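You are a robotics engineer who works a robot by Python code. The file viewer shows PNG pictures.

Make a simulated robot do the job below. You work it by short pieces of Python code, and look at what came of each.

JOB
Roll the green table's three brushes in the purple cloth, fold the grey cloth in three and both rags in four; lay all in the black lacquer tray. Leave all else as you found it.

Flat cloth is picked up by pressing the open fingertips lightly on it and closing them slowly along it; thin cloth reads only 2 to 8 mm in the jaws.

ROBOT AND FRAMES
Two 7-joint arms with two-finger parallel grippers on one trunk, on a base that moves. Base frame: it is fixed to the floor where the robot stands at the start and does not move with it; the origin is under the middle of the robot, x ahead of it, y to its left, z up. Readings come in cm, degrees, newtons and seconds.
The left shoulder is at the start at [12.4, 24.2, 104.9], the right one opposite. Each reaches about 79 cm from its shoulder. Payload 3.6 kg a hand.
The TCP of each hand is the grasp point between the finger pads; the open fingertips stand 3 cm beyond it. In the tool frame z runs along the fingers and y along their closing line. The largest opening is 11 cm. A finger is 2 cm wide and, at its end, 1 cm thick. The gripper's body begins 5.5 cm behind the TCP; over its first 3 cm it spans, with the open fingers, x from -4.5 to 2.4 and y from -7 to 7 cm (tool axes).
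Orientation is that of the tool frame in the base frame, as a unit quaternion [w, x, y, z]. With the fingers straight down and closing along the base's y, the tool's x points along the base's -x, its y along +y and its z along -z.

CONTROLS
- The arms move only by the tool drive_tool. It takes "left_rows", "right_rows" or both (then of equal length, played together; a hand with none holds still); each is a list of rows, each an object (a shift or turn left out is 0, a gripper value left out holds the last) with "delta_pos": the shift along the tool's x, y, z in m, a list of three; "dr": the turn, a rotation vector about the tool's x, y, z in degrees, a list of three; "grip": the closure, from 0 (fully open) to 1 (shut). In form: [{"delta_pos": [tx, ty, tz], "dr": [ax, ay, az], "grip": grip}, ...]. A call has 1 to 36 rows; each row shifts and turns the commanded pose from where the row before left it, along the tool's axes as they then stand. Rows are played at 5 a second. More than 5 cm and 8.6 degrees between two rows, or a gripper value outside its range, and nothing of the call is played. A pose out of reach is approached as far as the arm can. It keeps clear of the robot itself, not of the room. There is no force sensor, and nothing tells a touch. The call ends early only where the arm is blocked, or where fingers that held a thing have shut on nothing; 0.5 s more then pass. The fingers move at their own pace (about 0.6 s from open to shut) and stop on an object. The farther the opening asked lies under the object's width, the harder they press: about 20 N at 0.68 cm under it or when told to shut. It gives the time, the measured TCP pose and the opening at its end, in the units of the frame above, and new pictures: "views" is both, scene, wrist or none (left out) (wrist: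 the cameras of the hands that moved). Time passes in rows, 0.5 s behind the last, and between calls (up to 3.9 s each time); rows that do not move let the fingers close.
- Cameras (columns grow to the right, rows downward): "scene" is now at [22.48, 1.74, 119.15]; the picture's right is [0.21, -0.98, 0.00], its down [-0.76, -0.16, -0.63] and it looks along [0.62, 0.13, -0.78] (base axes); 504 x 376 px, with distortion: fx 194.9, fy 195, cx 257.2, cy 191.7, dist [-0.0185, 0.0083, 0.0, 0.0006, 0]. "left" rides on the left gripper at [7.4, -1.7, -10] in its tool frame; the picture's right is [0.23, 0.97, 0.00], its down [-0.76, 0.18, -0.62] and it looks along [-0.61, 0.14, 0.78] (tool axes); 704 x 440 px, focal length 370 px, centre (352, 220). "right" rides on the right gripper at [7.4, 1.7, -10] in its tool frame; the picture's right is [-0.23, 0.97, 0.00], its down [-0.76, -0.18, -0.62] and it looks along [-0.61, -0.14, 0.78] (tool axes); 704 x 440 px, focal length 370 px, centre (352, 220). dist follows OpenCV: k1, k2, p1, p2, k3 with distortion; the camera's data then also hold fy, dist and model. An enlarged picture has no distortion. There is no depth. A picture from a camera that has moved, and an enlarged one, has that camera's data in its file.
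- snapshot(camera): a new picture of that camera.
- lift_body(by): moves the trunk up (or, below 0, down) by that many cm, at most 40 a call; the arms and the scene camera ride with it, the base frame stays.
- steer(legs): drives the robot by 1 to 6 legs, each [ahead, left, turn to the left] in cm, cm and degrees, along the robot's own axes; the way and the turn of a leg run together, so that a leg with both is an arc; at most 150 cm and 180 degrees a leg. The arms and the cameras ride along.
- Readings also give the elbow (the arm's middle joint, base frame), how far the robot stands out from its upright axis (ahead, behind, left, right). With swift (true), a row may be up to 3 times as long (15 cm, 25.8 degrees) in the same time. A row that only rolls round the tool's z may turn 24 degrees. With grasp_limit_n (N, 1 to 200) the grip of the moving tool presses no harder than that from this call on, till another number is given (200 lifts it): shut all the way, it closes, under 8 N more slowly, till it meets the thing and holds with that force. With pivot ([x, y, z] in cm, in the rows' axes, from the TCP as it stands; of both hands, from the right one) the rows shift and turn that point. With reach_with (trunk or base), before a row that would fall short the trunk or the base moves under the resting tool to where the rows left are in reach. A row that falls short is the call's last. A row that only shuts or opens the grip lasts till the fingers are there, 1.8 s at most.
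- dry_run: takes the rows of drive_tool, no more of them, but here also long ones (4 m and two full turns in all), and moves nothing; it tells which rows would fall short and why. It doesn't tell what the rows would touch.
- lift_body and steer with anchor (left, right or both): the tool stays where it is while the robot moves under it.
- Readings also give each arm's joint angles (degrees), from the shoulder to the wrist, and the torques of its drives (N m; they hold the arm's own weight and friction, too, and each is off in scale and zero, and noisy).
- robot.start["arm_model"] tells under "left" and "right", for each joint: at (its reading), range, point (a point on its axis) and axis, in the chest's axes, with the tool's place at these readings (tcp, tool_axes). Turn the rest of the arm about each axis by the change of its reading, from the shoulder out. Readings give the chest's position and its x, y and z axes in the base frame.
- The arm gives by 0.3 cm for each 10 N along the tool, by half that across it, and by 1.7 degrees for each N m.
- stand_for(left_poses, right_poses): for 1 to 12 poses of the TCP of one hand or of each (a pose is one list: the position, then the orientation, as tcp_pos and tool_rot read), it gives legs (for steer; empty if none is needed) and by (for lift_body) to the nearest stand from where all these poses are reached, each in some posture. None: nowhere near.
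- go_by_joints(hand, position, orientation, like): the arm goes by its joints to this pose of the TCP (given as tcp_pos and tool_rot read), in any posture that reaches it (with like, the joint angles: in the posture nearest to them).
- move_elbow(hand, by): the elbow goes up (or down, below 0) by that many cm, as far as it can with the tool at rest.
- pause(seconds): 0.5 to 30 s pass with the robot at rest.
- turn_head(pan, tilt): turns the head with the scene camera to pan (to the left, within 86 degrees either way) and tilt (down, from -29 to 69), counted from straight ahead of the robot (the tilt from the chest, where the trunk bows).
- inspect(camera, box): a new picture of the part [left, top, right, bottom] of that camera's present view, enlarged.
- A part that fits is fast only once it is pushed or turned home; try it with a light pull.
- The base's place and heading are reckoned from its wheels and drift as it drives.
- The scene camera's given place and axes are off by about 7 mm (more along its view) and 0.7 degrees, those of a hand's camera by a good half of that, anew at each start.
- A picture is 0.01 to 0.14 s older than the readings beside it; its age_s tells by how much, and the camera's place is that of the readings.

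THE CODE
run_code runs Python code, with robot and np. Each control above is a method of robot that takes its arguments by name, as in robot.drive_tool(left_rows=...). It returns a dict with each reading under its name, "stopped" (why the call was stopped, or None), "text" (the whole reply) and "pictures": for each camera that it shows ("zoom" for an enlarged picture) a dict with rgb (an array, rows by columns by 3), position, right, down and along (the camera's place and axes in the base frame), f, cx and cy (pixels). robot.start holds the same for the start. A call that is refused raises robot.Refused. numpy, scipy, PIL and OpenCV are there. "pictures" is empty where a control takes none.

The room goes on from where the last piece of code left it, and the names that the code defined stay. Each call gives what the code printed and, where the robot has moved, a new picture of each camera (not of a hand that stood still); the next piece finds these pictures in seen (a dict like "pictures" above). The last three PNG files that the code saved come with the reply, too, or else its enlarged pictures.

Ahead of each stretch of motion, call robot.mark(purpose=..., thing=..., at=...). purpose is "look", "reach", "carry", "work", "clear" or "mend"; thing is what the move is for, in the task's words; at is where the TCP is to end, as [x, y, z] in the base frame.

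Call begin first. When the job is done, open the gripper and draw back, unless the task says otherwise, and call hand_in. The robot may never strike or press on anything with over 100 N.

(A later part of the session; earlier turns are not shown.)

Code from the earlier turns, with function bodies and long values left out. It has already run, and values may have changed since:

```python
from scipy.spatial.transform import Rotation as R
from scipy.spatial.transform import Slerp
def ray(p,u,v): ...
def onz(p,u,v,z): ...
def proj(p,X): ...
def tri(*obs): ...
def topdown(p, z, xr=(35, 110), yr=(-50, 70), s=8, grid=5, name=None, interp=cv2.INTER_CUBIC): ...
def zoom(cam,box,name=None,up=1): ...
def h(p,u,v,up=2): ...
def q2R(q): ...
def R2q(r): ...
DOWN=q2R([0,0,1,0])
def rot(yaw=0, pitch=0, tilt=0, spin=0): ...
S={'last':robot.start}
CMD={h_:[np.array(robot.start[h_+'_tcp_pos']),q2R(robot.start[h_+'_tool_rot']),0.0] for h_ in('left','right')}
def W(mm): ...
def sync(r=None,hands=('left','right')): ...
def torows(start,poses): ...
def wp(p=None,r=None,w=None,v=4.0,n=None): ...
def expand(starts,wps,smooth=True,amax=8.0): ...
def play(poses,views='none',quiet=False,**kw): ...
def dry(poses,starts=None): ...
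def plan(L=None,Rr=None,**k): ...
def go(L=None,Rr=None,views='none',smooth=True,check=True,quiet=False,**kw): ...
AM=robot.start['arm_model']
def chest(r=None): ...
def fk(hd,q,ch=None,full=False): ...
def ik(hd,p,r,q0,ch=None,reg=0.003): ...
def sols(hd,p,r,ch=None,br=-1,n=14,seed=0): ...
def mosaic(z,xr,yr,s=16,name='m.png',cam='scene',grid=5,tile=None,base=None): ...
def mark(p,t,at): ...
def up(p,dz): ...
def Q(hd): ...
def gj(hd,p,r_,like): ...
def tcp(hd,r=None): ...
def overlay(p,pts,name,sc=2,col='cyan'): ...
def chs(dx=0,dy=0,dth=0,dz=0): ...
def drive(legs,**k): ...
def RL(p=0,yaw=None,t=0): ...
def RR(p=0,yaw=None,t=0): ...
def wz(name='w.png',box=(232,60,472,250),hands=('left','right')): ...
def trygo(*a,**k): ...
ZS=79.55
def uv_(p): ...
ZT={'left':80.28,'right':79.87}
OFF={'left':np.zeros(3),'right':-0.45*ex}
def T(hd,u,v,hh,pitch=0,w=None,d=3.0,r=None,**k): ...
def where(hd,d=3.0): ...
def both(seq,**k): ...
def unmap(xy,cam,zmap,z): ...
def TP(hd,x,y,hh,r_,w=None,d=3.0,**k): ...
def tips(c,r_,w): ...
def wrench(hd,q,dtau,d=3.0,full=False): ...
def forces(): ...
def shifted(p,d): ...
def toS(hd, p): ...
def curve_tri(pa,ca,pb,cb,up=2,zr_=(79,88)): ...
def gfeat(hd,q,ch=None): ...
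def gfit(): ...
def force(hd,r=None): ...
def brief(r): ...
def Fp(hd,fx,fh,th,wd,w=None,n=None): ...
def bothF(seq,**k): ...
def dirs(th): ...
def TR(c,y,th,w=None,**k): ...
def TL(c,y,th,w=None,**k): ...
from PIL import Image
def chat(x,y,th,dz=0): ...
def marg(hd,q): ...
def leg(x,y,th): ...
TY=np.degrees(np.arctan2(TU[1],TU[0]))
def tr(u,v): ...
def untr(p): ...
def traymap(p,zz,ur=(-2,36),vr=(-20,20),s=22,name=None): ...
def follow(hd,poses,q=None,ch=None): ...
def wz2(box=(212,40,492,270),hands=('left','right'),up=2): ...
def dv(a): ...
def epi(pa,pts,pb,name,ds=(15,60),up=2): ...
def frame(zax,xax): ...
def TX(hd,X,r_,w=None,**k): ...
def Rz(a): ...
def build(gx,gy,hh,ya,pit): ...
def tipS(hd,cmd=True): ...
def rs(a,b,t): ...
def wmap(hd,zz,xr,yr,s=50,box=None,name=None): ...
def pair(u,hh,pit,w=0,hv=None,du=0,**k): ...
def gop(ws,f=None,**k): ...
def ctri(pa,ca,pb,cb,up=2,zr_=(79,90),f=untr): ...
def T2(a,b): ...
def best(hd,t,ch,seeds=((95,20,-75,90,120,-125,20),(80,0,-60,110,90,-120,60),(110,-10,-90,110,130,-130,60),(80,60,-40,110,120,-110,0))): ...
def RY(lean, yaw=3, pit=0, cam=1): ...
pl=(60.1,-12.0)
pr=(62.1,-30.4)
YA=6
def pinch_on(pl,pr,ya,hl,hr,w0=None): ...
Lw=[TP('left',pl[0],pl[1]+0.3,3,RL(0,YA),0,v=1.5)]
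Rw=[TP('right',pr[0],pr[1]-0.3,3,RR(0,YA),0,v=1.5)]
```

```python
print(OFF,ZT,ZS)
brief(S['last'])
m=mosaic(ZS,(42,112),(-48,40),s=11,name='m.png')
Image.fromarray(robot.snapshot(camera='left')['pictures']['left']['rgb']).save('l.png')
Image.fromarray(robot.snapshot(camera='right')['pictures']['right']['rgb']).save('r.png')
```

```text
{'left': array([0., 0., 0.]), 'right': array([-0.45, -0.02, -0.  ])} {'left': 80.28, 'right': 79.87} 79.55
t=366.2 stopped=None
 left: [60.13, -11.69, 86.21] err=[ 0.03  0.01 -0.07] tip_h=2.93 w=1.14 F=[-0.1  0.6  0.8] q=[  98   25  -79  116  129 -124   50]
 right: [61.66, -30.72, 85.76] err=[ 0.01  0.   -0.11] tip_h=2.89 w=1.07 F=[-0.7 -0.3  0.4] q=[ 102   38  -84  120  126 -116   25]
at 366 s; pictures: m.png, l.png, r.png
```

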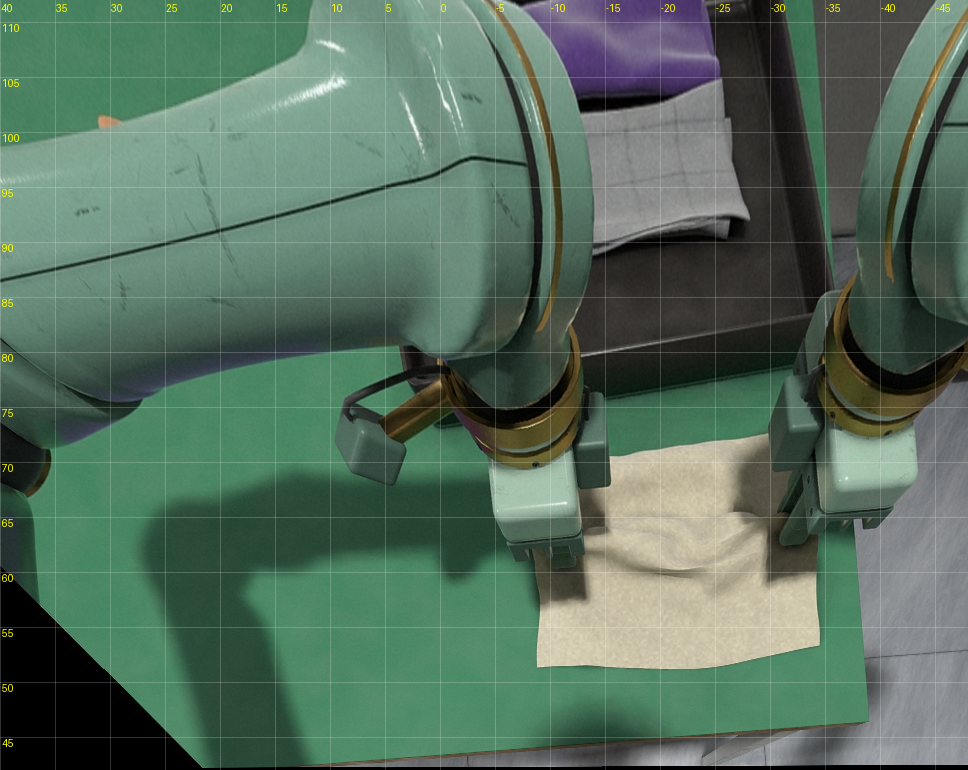

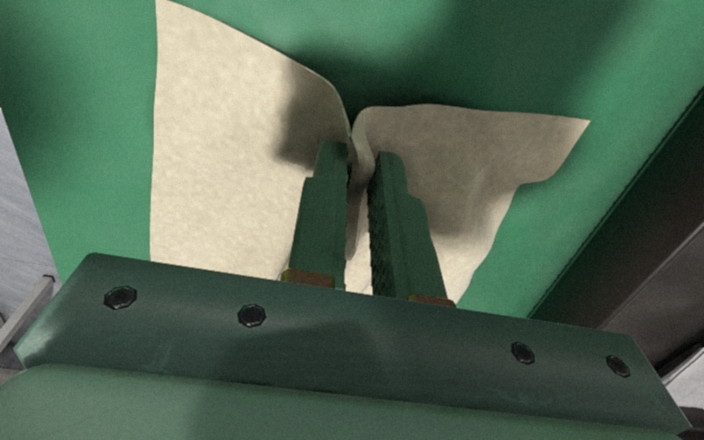

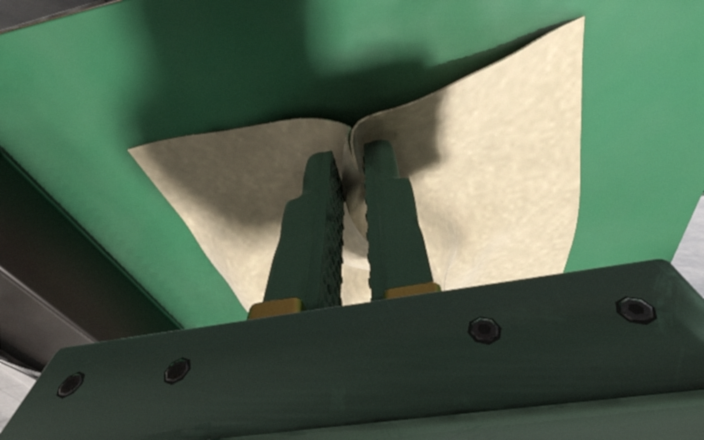

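```python
def duo(cx,cy,hh,sep,ya,pit=0,w=0,**k):
    e=np.array([-np.sin(np.radians(ya)),np.cos(np.radians(ya))])
    c=np.array([cx,cy])
    return TP('left',*(c+e*sep/2),hh,RL(pit,ya),w,**k),TP('right',*(c-e*sep/2),hh,RR(pit,ya),w,**k)
mark('work','cream rag',[62,-14,96.5])
r=gop([duo(61.1,-21.5,8,20.0,6,v=2.0),duo(62.5,-22.8,13.5,20.5,6,v=2.0)],f=trygo,views='both')
a,b=wz2((150,0,600,281),up=1)
zoom('scene',(190,120,420,292),'s.png',2);
```

```text
t=367.9 stopped=None
 left: [61.4, -12.6, 96.67] err=[-0.03  0.01 -0.11] tip_h=13.39 w=1.14 F=[-0.3  0.4  0.3] q=[ 113   22  -77  108  147 -129   51]
 right: [63.17, -33.06, 96.33] err=[ 0.05 -0.04 -0.04] tip_h=13.46 w=1.07 F=[-1.  -1.   1.9] q=[ 118   40  -83  114  146 -123   23]
at 370 s; pictures: scene, right, left, l.png, r.png, s.png
```

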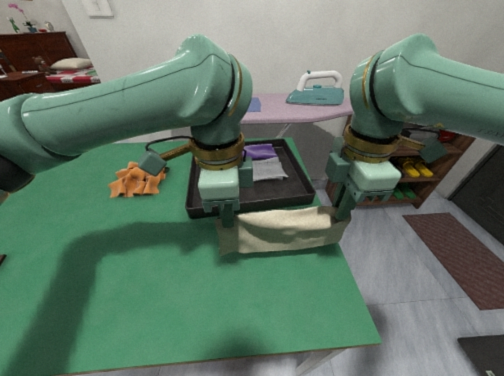

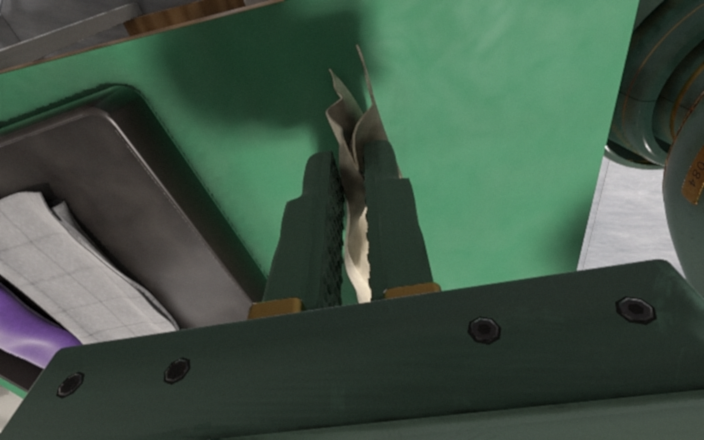

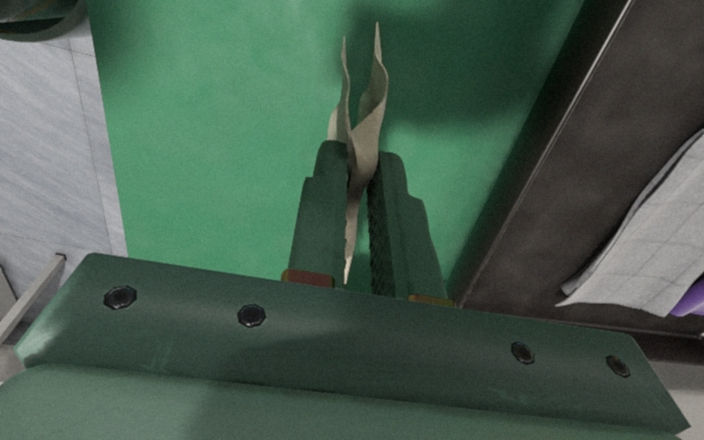

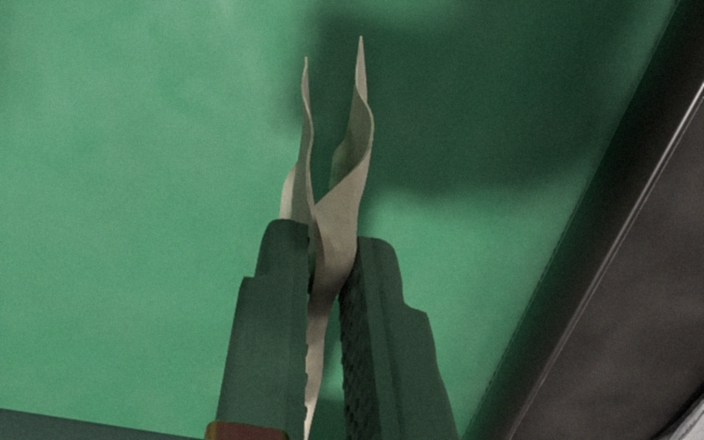

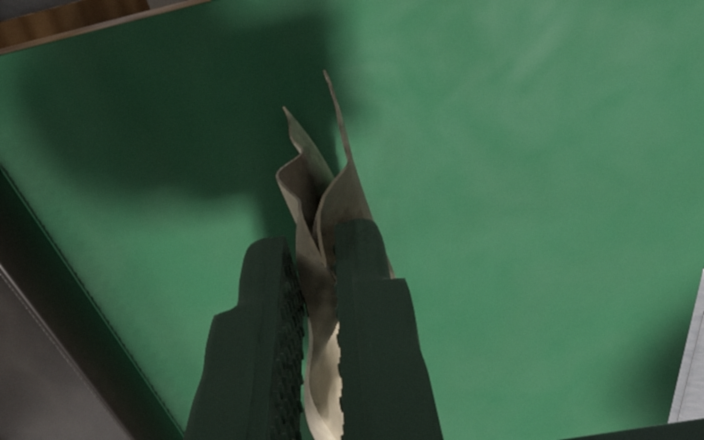

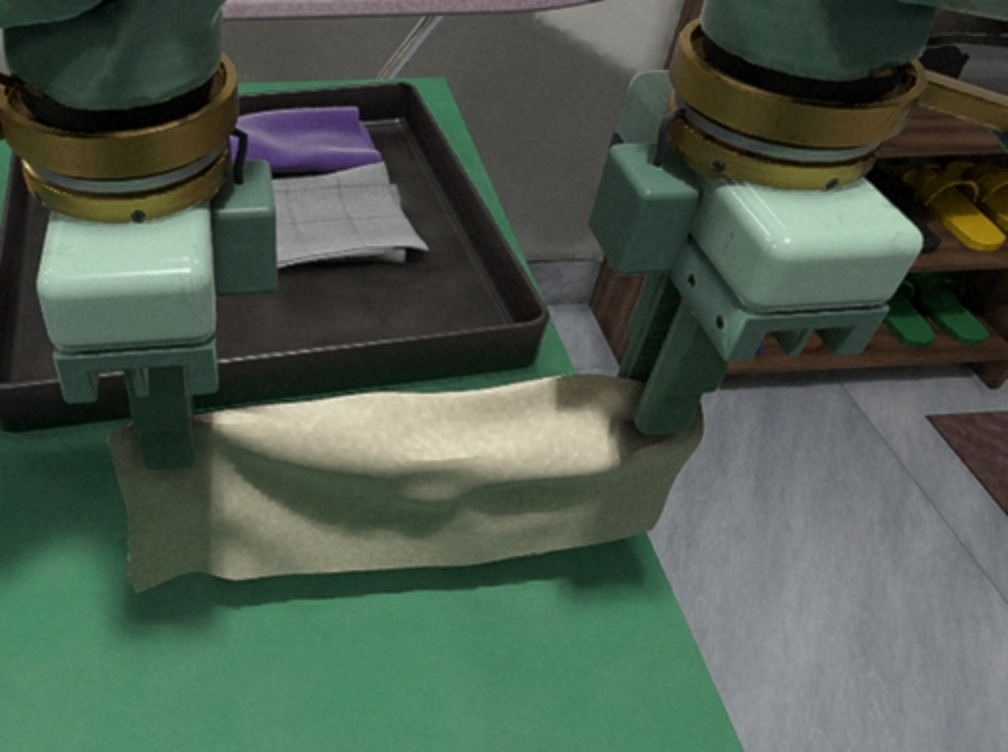

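```python
sc=zoom('scene',(190,120,420,292))
print(tri((sc,135/2,592/2),(a,306,57)))
print(tri((sc,655/2,527/2),(b,326,70)))
for X in [(61,-10.5,82),(61,-10.5,80),(61,-10.5,84)]: print(X,proj(a,np.array([X])))
for hd,p,uv in (('left',a,[(306,57),(361,36)]),('right',b,[(326,70),(284,107)])):
    for u,v in uv: print(hd,[onz(p,u,v,ZS+z).round(1) for z in (1,2,3,4)])
```

```text
(array([ 60.15, -10.29,  83.69]), [0.06, 0.06])
(array([ 63.1 , -35.49,  84.78]), [0.03, 0.03])
(61, -10.5, 82) [[325.17  58.36]]
(61, -10.5, 80) [[324.7   46.76]]
(61, -10.5, 84) [[325.71  71.69]]
left [array([ 60.4, -11. ,  80.6]), array([ 60.3, -10.8,  81.6]), array([ 60.3, -10.6,  82.6]), array([ 60.2, -10.4,  83.6])]
left [array([62.2, -9.6, 80.6]), array([62.1, -9.4, 81.6]), array([62. , -9.2, 82.6]), array([61.8, -9.1, 83.6])]
right [array([ 63.2, -34.5,  80.6]), array([ 63.2, -34.7,  81.6]), array([ 63.2, -34.9,  82.6]), array([ 63.1, -35.2,  83.6])]
right [array([ 65.1, -33.3,  80.6]), array([ 65. , -33.5,  81.6]), array([ 64.9, -33.8,  82.6]), array([ 64.9, -34.1,  83.6])]
at 370 s; pictures: 775_zoom.png
```

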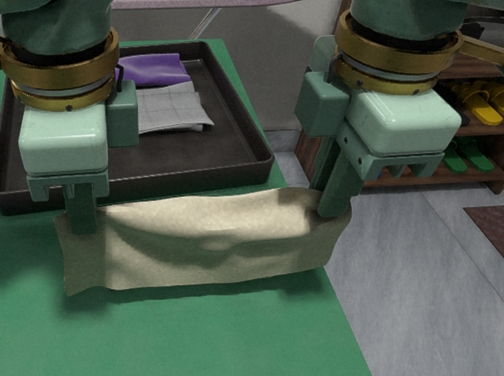

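```python
mark('work','cream rag',[64,-38.4,84.7])
def cy(x): return -27.85+(x-63.4)*np.tan(np.radians(5))
ws=[duo(68.5,cy(68.5)+1.2,12.0,21.0,5.3,v=2.6),duo(71.0,cy(71.0),9.6,21.1,5,v=1.6,n=2),duo(70.6,cy(70.6),8.2,21.1,5,n=2),duo(65.4,cy(65.4),3.0,21.1,5,v=1.6),duo(63.4,cy(63.4),1.6,21.1,5,v=1.0)]
r=gop(ws,f=trygo,views='both')
a,b=wz2((150,0,600,281),up=1)
m=mosaic(ZS+0.5,(52,84),(-48,-8),s=24,name='m.png',tile=90)
```

```text
t=373.7 stopped=None
 left: [62.46, -17.39, 84.78] err=[-0.02 -0.05 -0.1 ] tip_h=1.50 w=0.23 F=[ 0.4 -1.3 -0.9] q=[  95   14  -79  104  124 -126   47]
 right: [63.95, -38.37, 84.38] err=[ 0.08  0.01 -0.09] tip_h=1.51 w=1.08 F=[0.7 2.3 0.5] q=[  96   50  -80  118  124 -116   12]
at 374 s; pictures: scene, right, left, l.png, r.png, m.png
```

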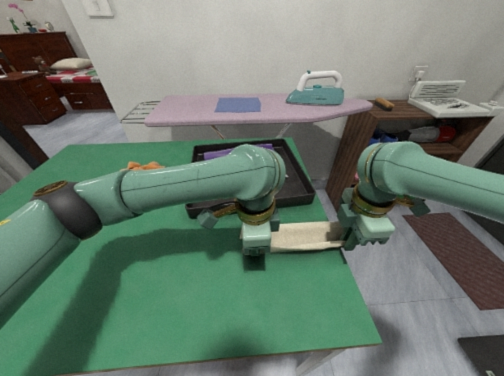

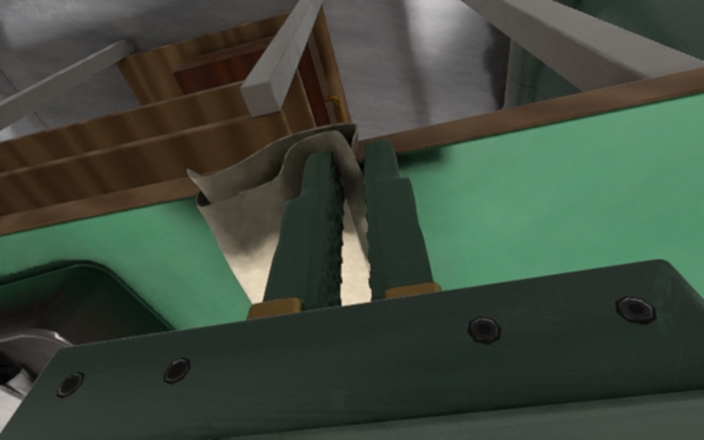

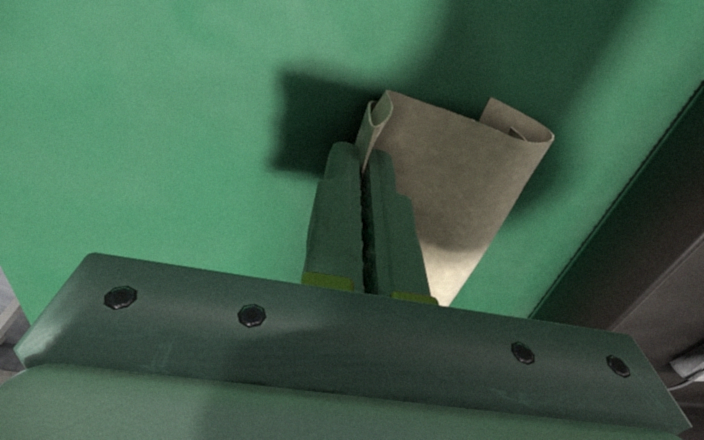

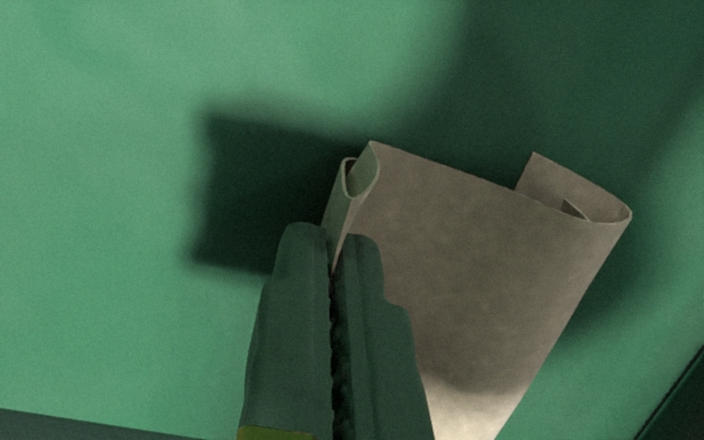

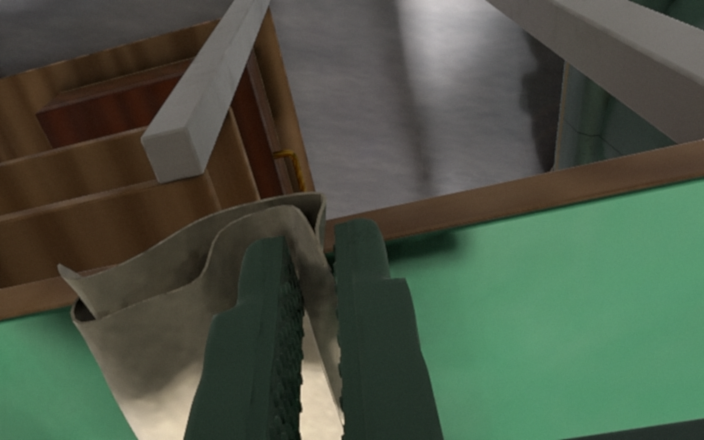

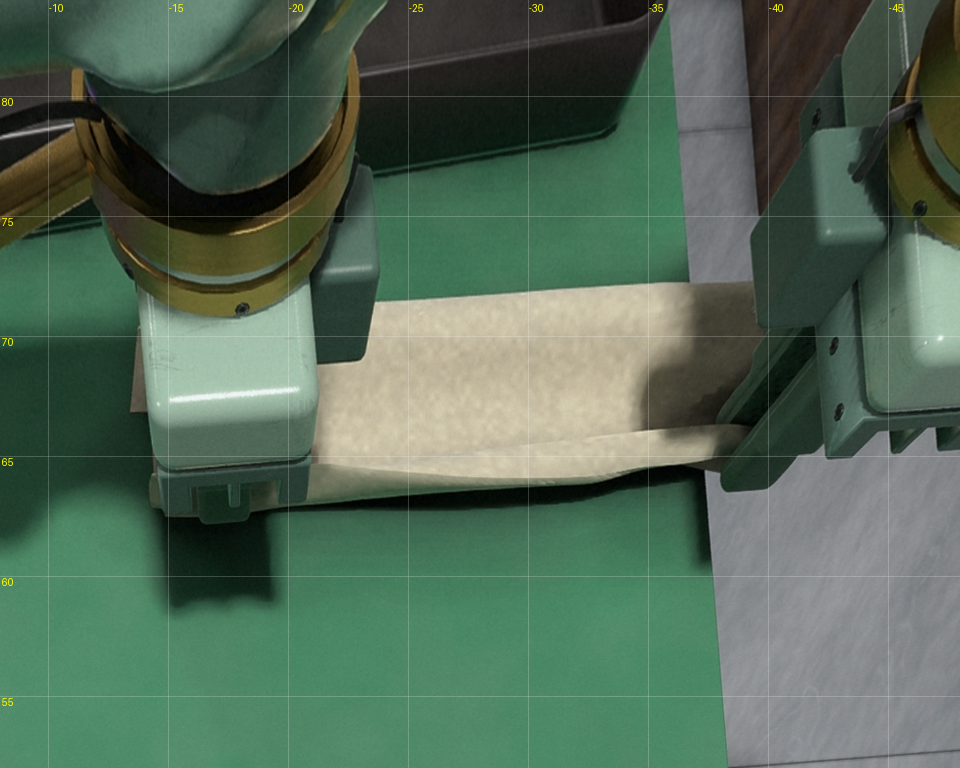

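```python
a,b=wz2({'left':(330,70,570,220),'right':(170,100,410,250)},up=2)
print(AM['right']['range'])
for u,v in [(533,152),(631,215),(562,200),(371,141),(347,158)]:
    pa=toS('left',zoom('left',(150,0,600,281)))
    print((u,v),[onz(pa,u,v,ZS+z).round(1) for z in (0.2,1,2,3)])
```

```text
[[-66.0, 170.0], [-23.0, 147.0], [-147.0, 147.0], [2.0, 144.0], [-164.0, 164.0], [-164.0, 164.0], [-172.0, 172.0]]
(533, 152) [array([ 67.2, -13.7,  79.8]), array([ 66.8, -13.5,  80.6]), array([ 66.3, -13.3,  81.6]), array([ 65.8, -13. ,  82.6])]
(631, 215) [array([ 70.7, -14.4,  79.8]), array([ 70.1, -14.2,  80.6]), array([ 69.4, -13.9,  81.6]), array([ 68.7, -13.6,  82.6])]
(562, 200) [array([ 68.6, -14.6,  79.8]), array([ 68.2, -14.4,  80.6]), array([ 67.6, -14.1,  81.6]), array([ 67. , -13.8,  82.6])]
(371, 141) [array([ 63.1, -14.7,  79.8]), array([ 62.9, -14.5,  80.6]), array([ 62.7, -14.2,  81.6]), array([ 62.5, -13.9,  82.6])]
(347, 158) [array([ 62.6, -15.3,  79.8]), array([ 62.5, -15.1,  80.6]), array([ 62.3, -14.7,  81.6]), array([ 62.1, -14.4,  82.6])]
at 374 s; pictures: l.png, r.png
```

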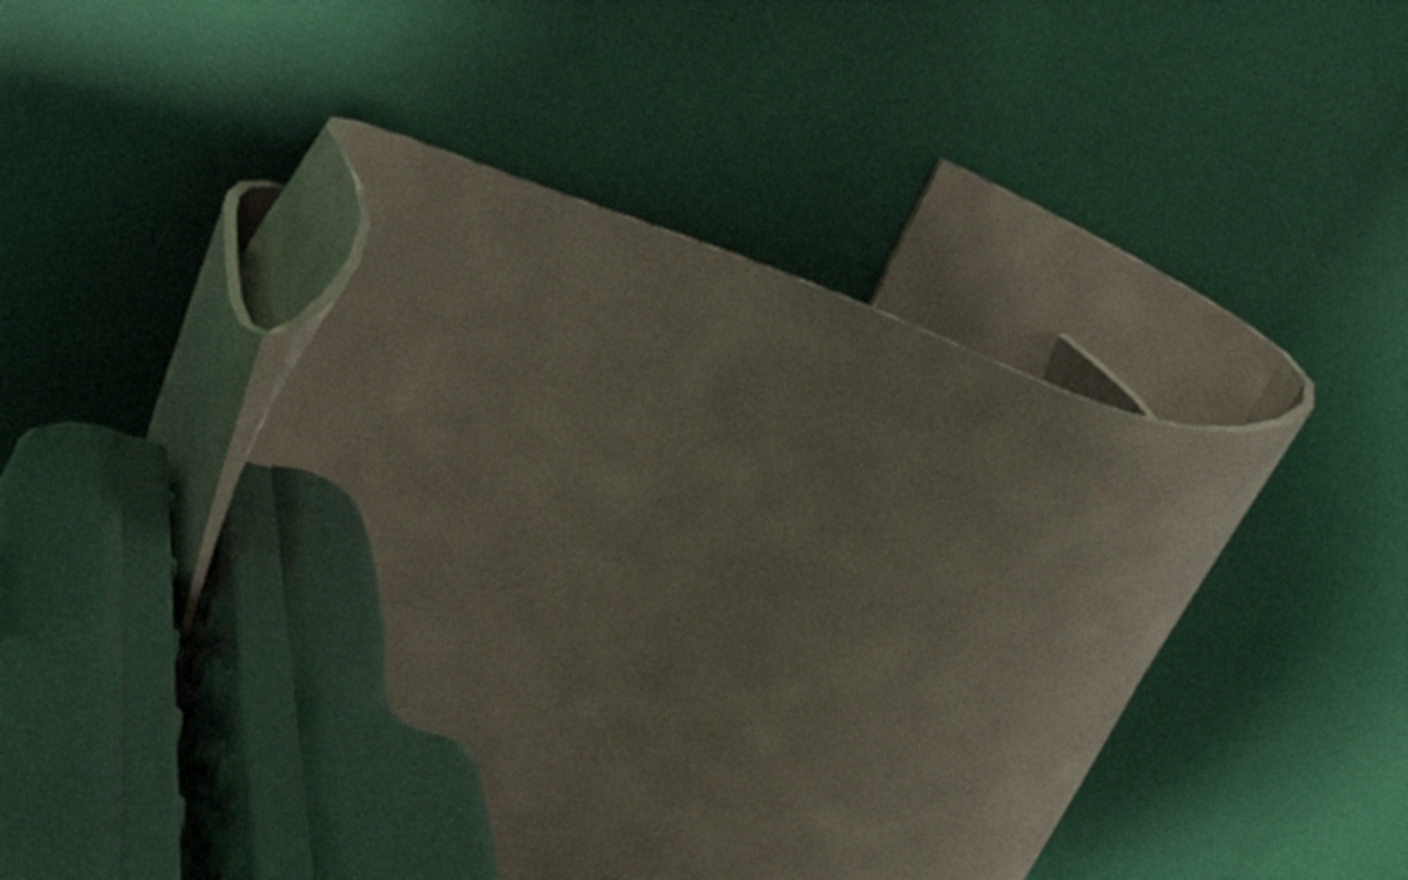

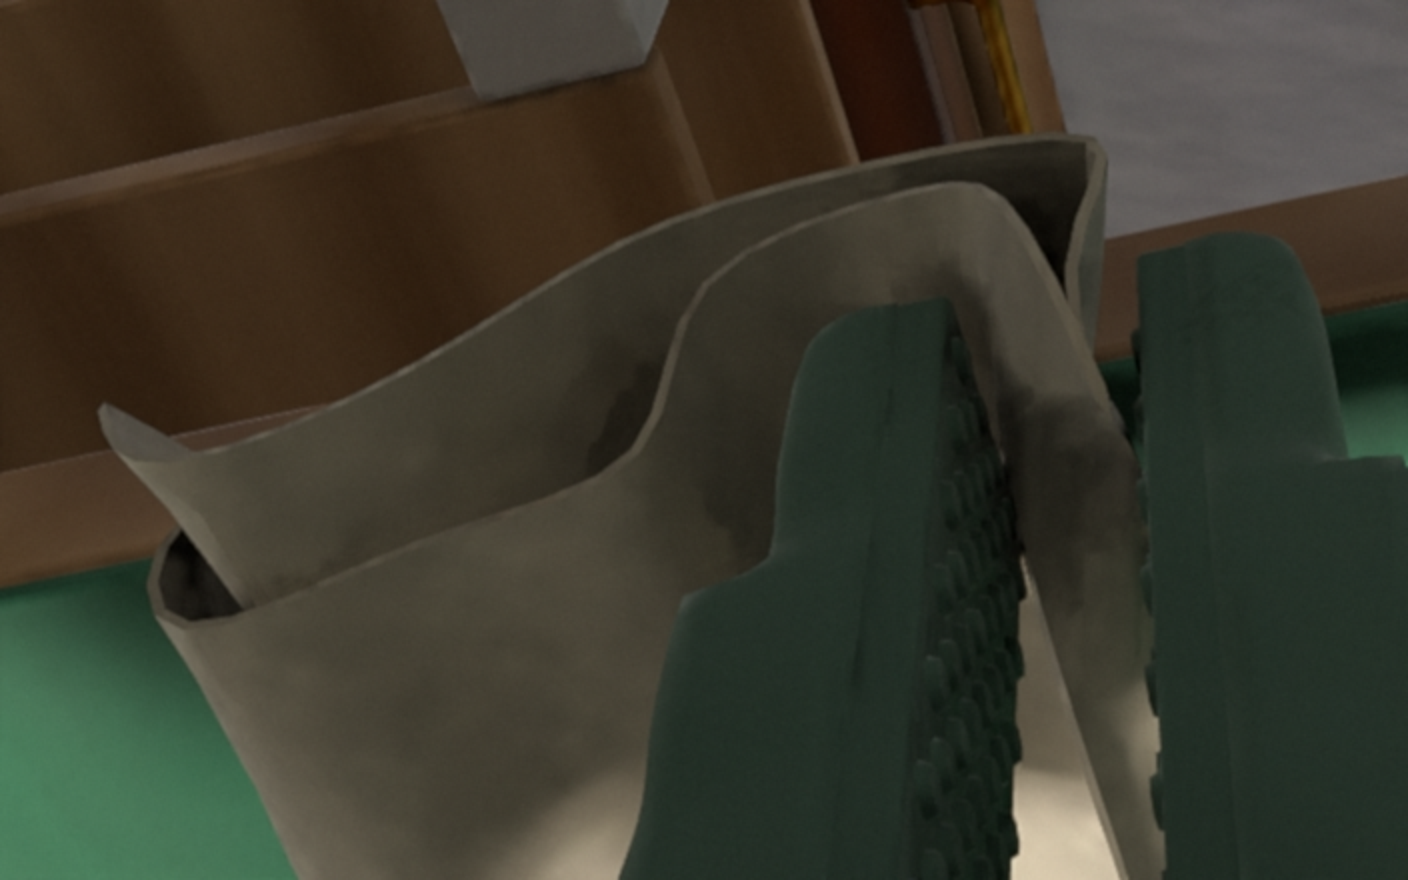

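```python
ws=[duo(61.0,cy(61.0),4.2,21.1,5,v=1.5),duo(58.6,cy(58.6),4.2,21.1,5,v=1.5),duo(56.6,cy(56.6),2.0,21.1,5,v=1.2)]
ps=plan([a for a,b in ws],[b for a,b in ws]);t=dry(ps);print(t)
if 'every row is in reach' in t and 'short' not in t:
    mark('mend','cream rag',[57.1,-39,85])
    r=gop(ws,f=trygo,views='both')
    a,b=wz2({'left':(310,30,630,230),'right':(110,60,430,260)},up=2)
    m=mosaic(ZS+0.5,(46,78),(-48,-8),s=24,name='m.png',tile=90)
```

```text
every row is in reach
t=376.6 stopped=None
 left: [55.79, -17.87, 85.2] err=[ 0.11  0.07 -0.08] tip_h=1.92 w=0.23 F=[-0.1 -1.5  0.5] q=[  98   13  -82  116  127 -122   59]
 right: [57.09, -38.94, 84.8] err=[ 0.02  0.04 -0.07] tip_h=1.93 w=1.07 F=[-0.9  0.8  0.9] q=[  96   56  -80  134  125 -116   21]
at 377 s; pictures: scene, right, left, l.png, r.png, m.png
```

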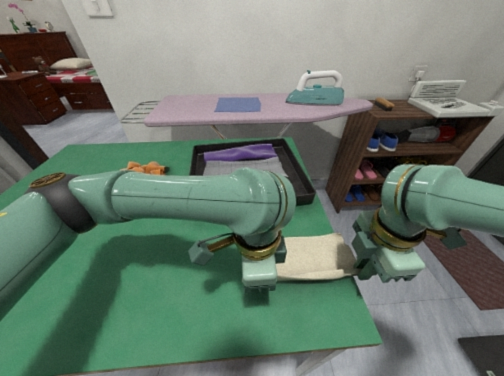

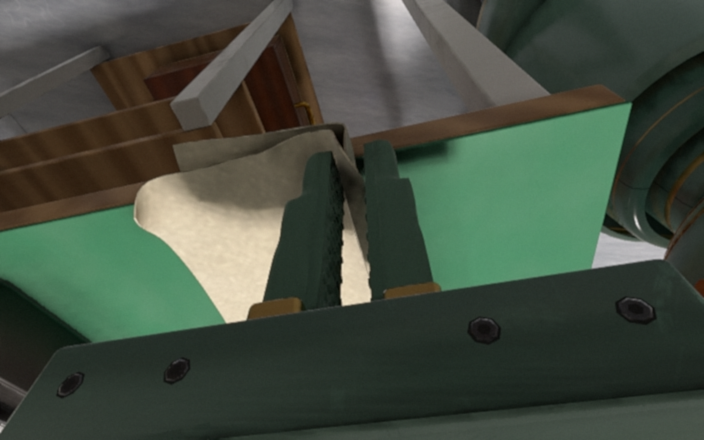

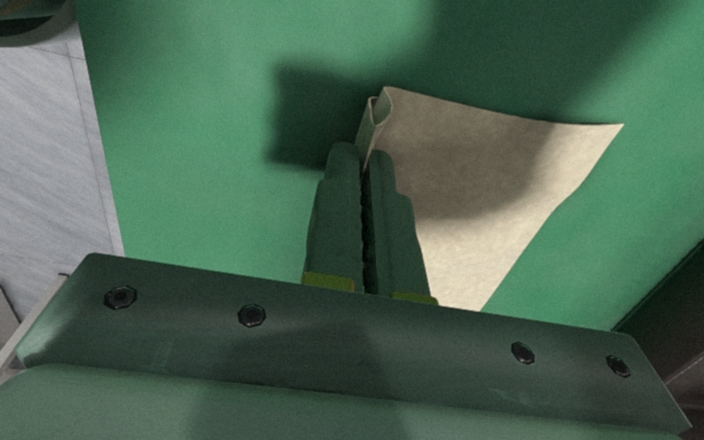

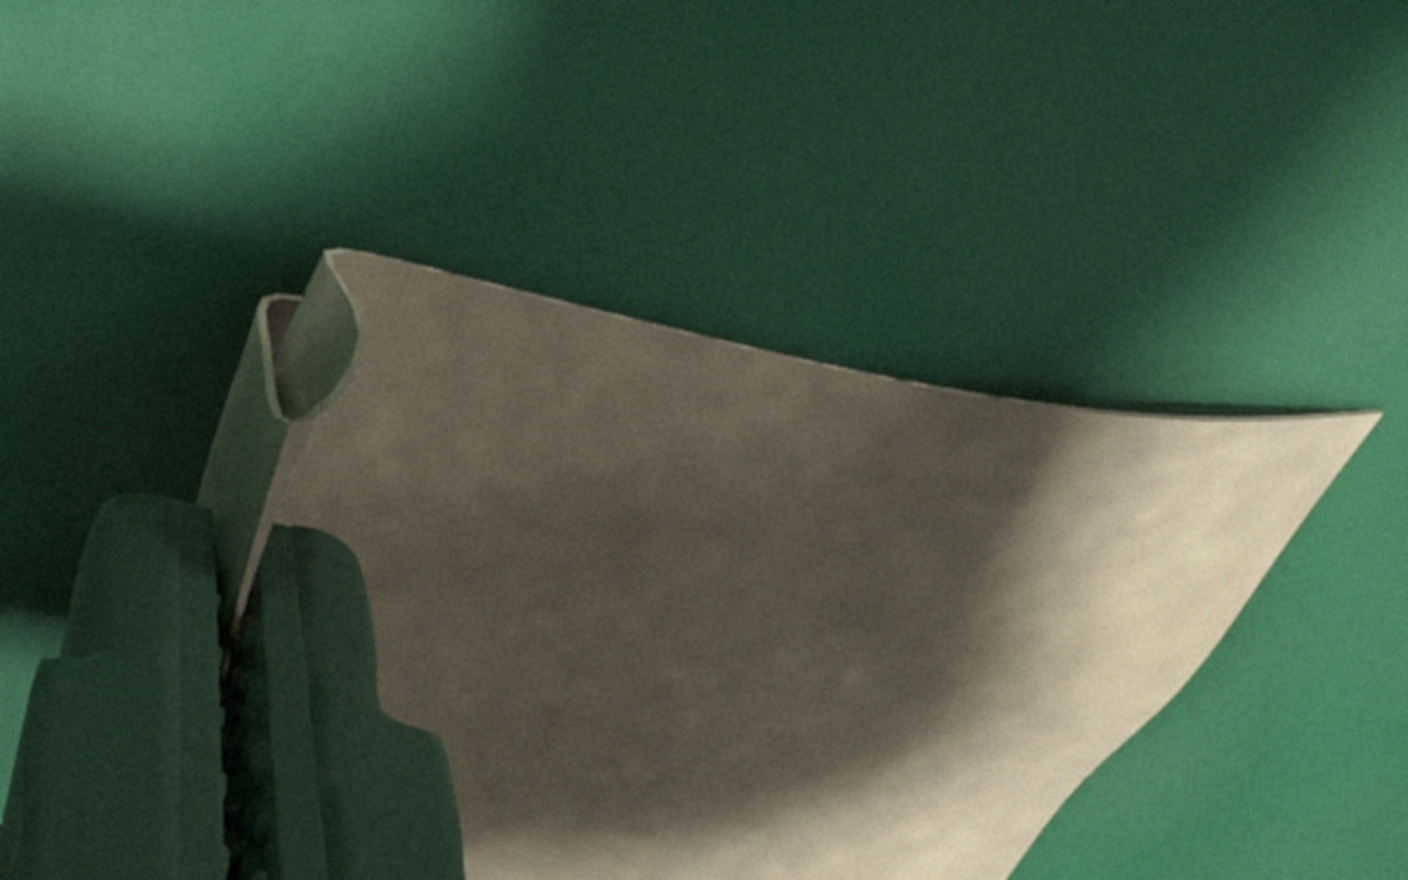

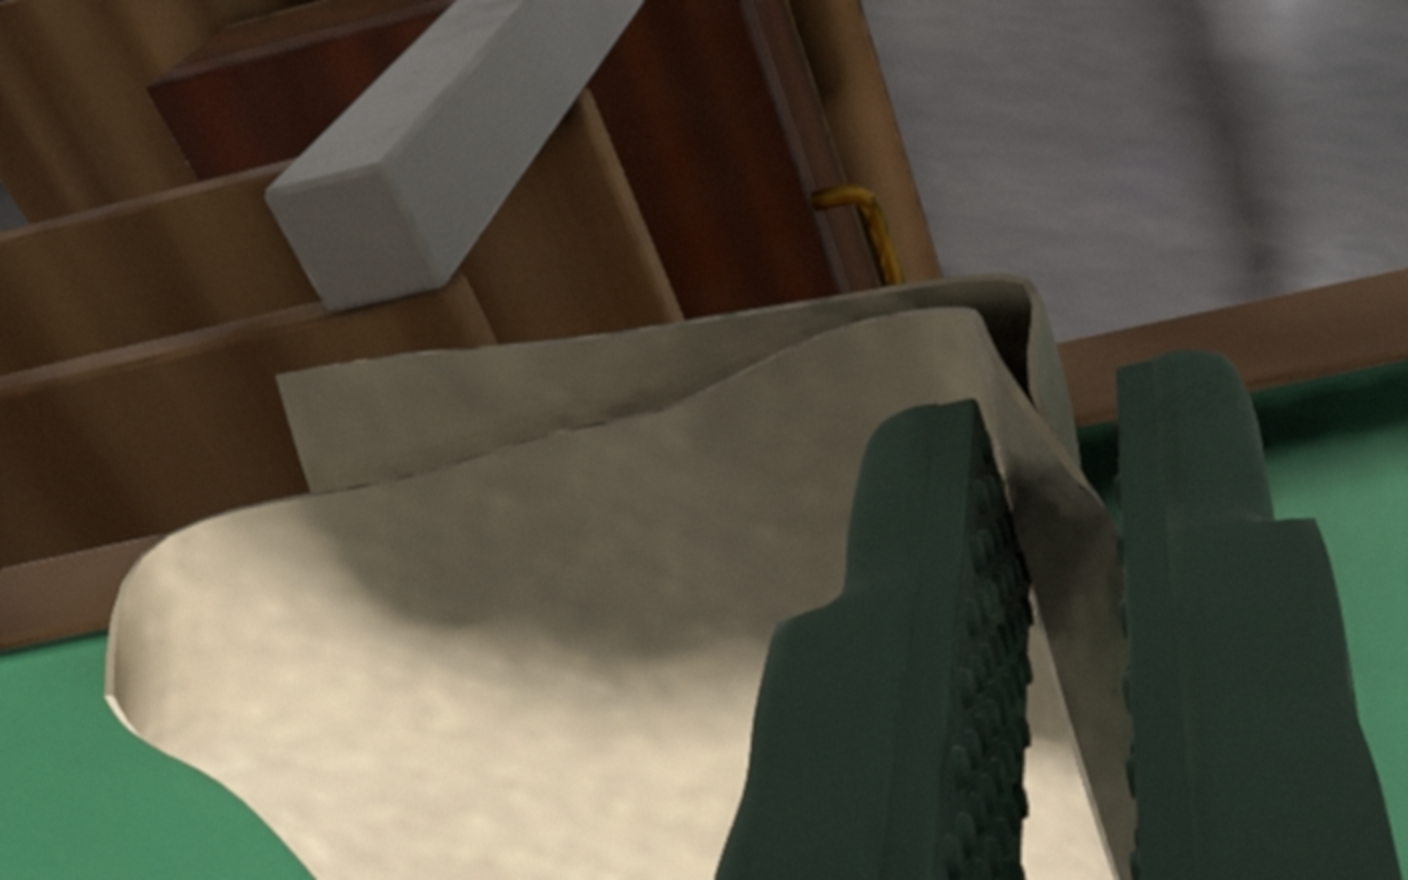

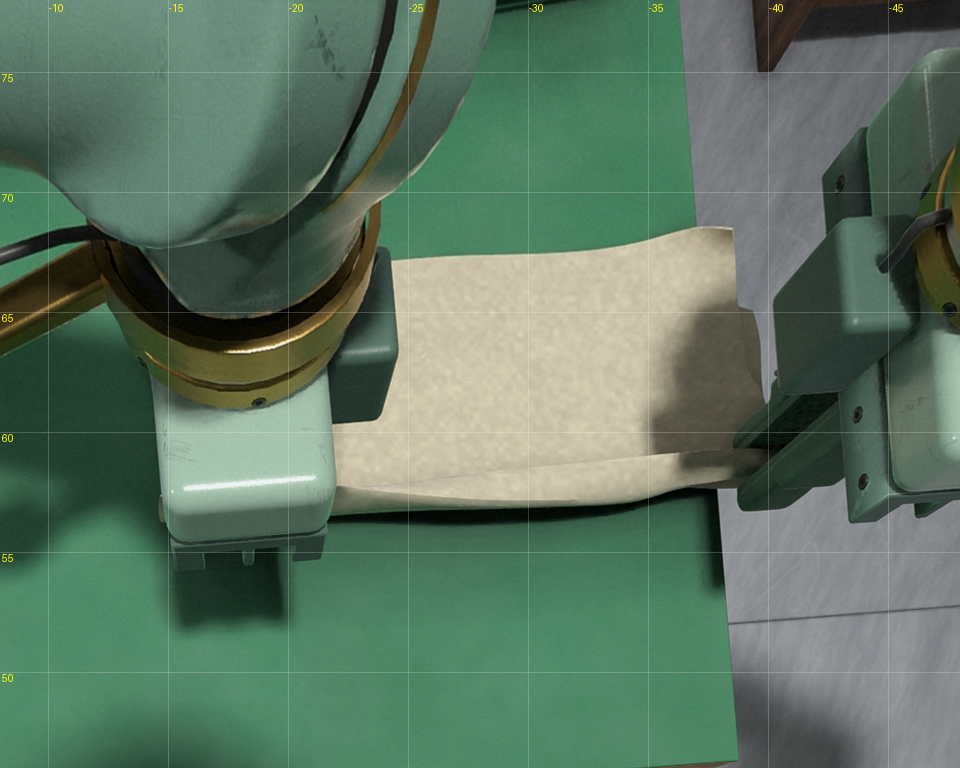

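```python
for lean in (60,70,80,90):
  for pit in (0,):
    Rw=[TP('right',57.6,-40.5,1.4,RR(0,5),0),TP('right',56.0,-40.7,5,RR(0,5),3),TP('right',59,-44,7,rot(5,0,lean/2,45),6),TP('right',62,-44,1,RY(lean,5,pit),7)]
    ps=plan(None,Rw);o=follow('right',ps['right'])
    print(lean,len(o),[ (np.round(q).astype(int).tolist(),round(e,2)) for q,e in o[-1:]],min(marg('right',q).min() for q,e in o).round(0),dry(ps)[:200])
```

```text
60 16 [([65, 76, -64, 101, 163, -79, 20], 0.01)] 1.0 every row is in reach
70 18 [([33, 63, -23, 95, 163, -96, 30], 0.0)] 1.0 every row is in reach
80 18 [([26, 39, 5, 90, 163, -125, 54], 0.24)] 1.0 every row is in reach
90 18 [([24, 32, 10, 89, 163, -125, 54], 2.05)] 1.0 right hand would fall short: row 15, 16, 17, 18 (row 15: joint 5 at its end (1 is at the shoulder); short by 0.7 cm and 5.0 degrees; another posture of the arm reaches the last pose; with reach_with t
at 377 s; pictures: scene
```

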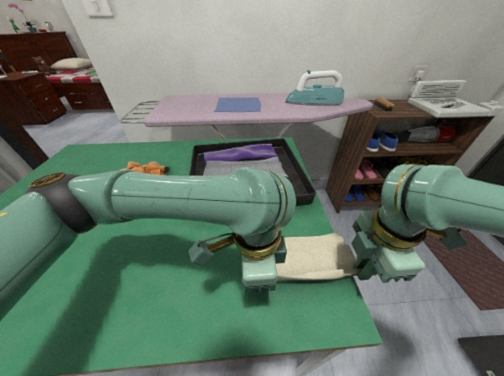

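```python
def RS(lean,yaw=5,psi=15): # closing across the strip's plane; psi: fingers angled forward within that plane
    return R.from_euler('z',yaw,degrees=True)*R.from_euler('x',lean,degrees=True)*R.from_euler('y',-psi,degrees=True)*DOWN
print(RS(80,5,20).apply([0,0,1]),RS(80,5,20).apply([0,1,0]))
for lean in (65,75,85):
  for psi in (10,20,30):
    r1=RS(lean,5,psi);r0=RR(0,5);sl=Slerp([0,1],R.concatenate([r0,r1]))
    Rw=[TP('right',57.6,-40.5,1.4,RR(0,5),0),TP('right',56.0,-40.7,5,RR(0,5),3),TP('right',59,-44,7,sl(0.5),6),TP('right',61,-44,1,r1,7),TP('right',62,-38.3,-0.3,r1,7)]
    ps=plan(None,Rw);o=follow('right',ps['right'])
    print(lean,psi,len(o),[ (np.round(q).astype(int).tolist(),round(e,2)) for q,e in o[-1:]],min(marg('right',q).min() for q,e in o).round(0),dry(ps)[:100])
for psi in (10,20):
  for v,hh,lean in ((3,24,0),(10,18,0),(15,10,10),(6,2.5,30),(-10,2.5,25)):
    t=TP('right',*tr(5.5,v),hh,RS(lean,TY,psi),0);q,e,m_=best('right',t,None);print(psi,v,hh,lean,q.round().astype(int),round(e,2),m_.round())
```

```text
[ 0.26  0.95 -0.16] [-0.02  0.17  0.98]
65 10 18 [([36, 72, -38, 112, 149, -60, 19], 0.0)] 1.0 every row is in reach
65 20 20 [([17, 72, -22, 119, 140, -46, 17], 0.0)] 1.0 every row is in reach
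65 30 20 [([43, 84, -60, 126, 163, -19, -19], 0.06)] 1.0 right hand would fall short: row 18, 19, 20 (row 18: joint 3, 5 at its end (1 is at the shoulder); s
75 10 20 [([21, 59, -17, 106, 152, -73, 23], 0.0)] 1.0 every row is in reach
75 20 20 [([11, 64, -15, 113, 150, -54, 12], 0.0)] 1.0 every row is in reach
75 30 22 [([130, 90, -146, 130, 163, -18, -12], 4.6)] 1.0 every row is in reach
85 10 20 [([16, 37, 2, 100, 150, -97, 38], 0.0)] 1.0 every row is in reach
85 20 22 [([8, 51, -6, 108, 152, -67, 17], 0.0)] 1.0 every row is in reach
85 30 22 [([-1, 55, -5, 115, 152, -48, 5], 0.0)] 1.0 every row is in reach
10 3 24 0 [ 129  -17  -83   24  136 -125   76] 0.0 6.0
10 10 18 0 [ 124  -22  -90   27  133 -113   76] 0.78 1.0
10 15 10 10 [115 -22 -90  31 125 -96  73] 0.38 1.0
10 6 2.5 30 [ 95   7 -75  63 111 -81  67] 0.0 30.0
10 -10 2.5 25 [ 92  24 -67  68 115 -94  60] 0.0 47.0
20 3 24 0 [ 127   -4  -82   53  125 -115   85] 0.0 19.0
20 10 18 0 [ 124  -14  -88   47  121 -105   85] 0.0 9.0
20 15 10 10 [112 -15 -85  51 107 -91  86] 0.0 8.0
20 6 2.5 30 [ 94  12 -78  77  96 -71  77] 0.0 35.0
20 -10 2.5 25 [ 98  32 -82  81 108 -72  62] 0.0 55.0
at 377 s; pictures: scene
```

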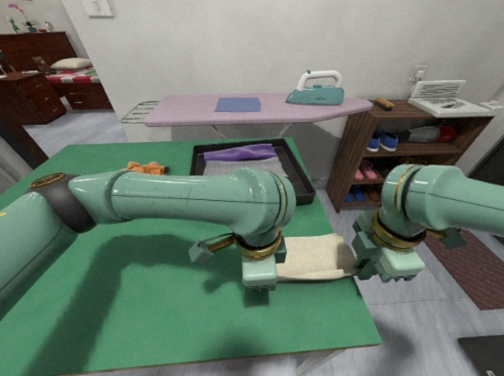

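```python
r1=RS(78,5,18);sl=Slerp([0,1],R.concatenate([RR(0,5),r1]))
c0=cy(56.4)-1.5
ws=[duo(56.4,c0,1.4,21.1,5,v=0.8),duo(56.3,c0,1.3,21.1,5,w=2.0,n=2),duo(54.0,c0-0.2,1.7,21.1,5,w=2.4,v=1.0)]
Lw=[a for a,b in ws]+[TP('left',53.5,-18.5,5,RL(0,5),2.4,v=2.5),TP('left',56,-9,12,RL(0,5),0.5)]
Rw=[b for a,b in ws]+[TP('right',54.5,-41.5,5,sl(0.05),3,v=2.5),TP('right',58.5,-47,9,sl(0.5),6)]
mark('clear','cream rag',[58,-48,92])
r=go(Lw,Rw,views='both') 
m=mosaic(ZS+0.5,(46,78),(-48,-8),s=24,name='m.png',tile=90)
```

```text
t=381.8 stopped=None
 left: [56.09, -8.93, 95.2] err=[ 0.09  0.07 -0.08] tip_h=11.92 w=0.49 F=[-0.1  0.9 -0.1] q=[ 112   30  -76  125  147 -126   56]
 right: [58.7, -48.92, 90.91] err=[ 0.07  0.08 -0.14] tip_h=8.86 w=6.02 F=[-0.1 -0.2  1. ] q=[  92   82  -74  110  162 -100    8]
at 382 s; pictures: scene, right, left, m.png
```

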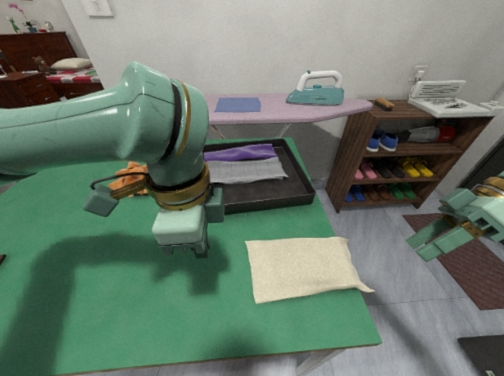

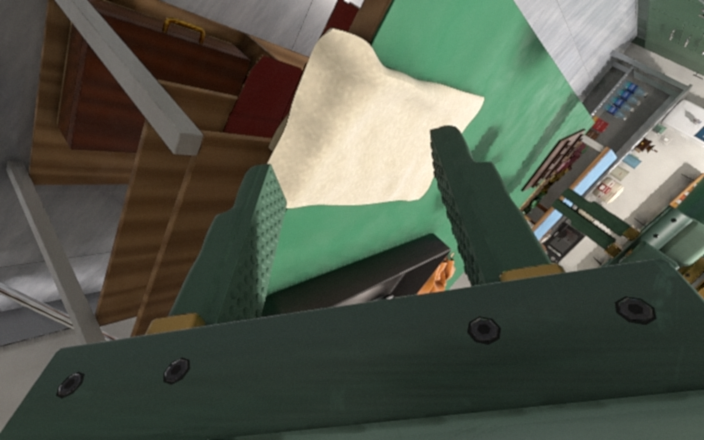

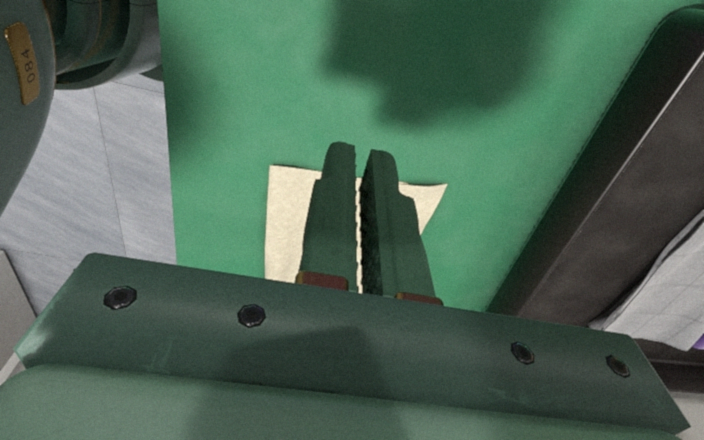

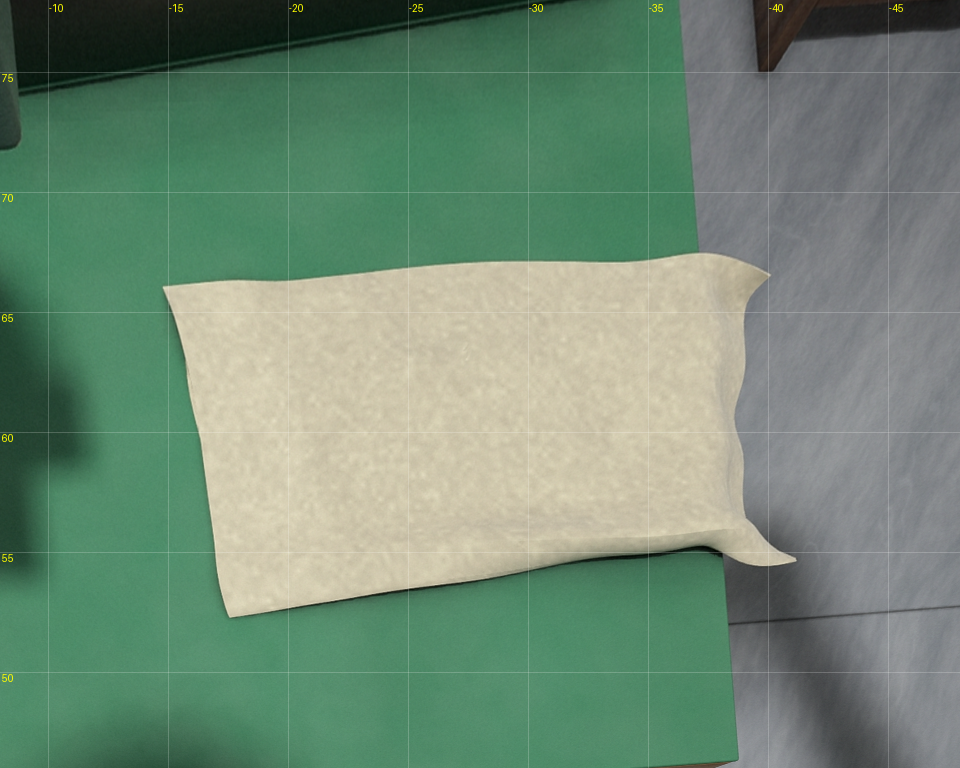

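```python
a,b=wz2({'left':(250,130,470,268),'right':(220,10,520,230)},up=2)
sc=zoom('scene',(235,215,385,327),'s.png',2)
```

```text
at 382 s; pictures: l.png, r.png, s.png
```

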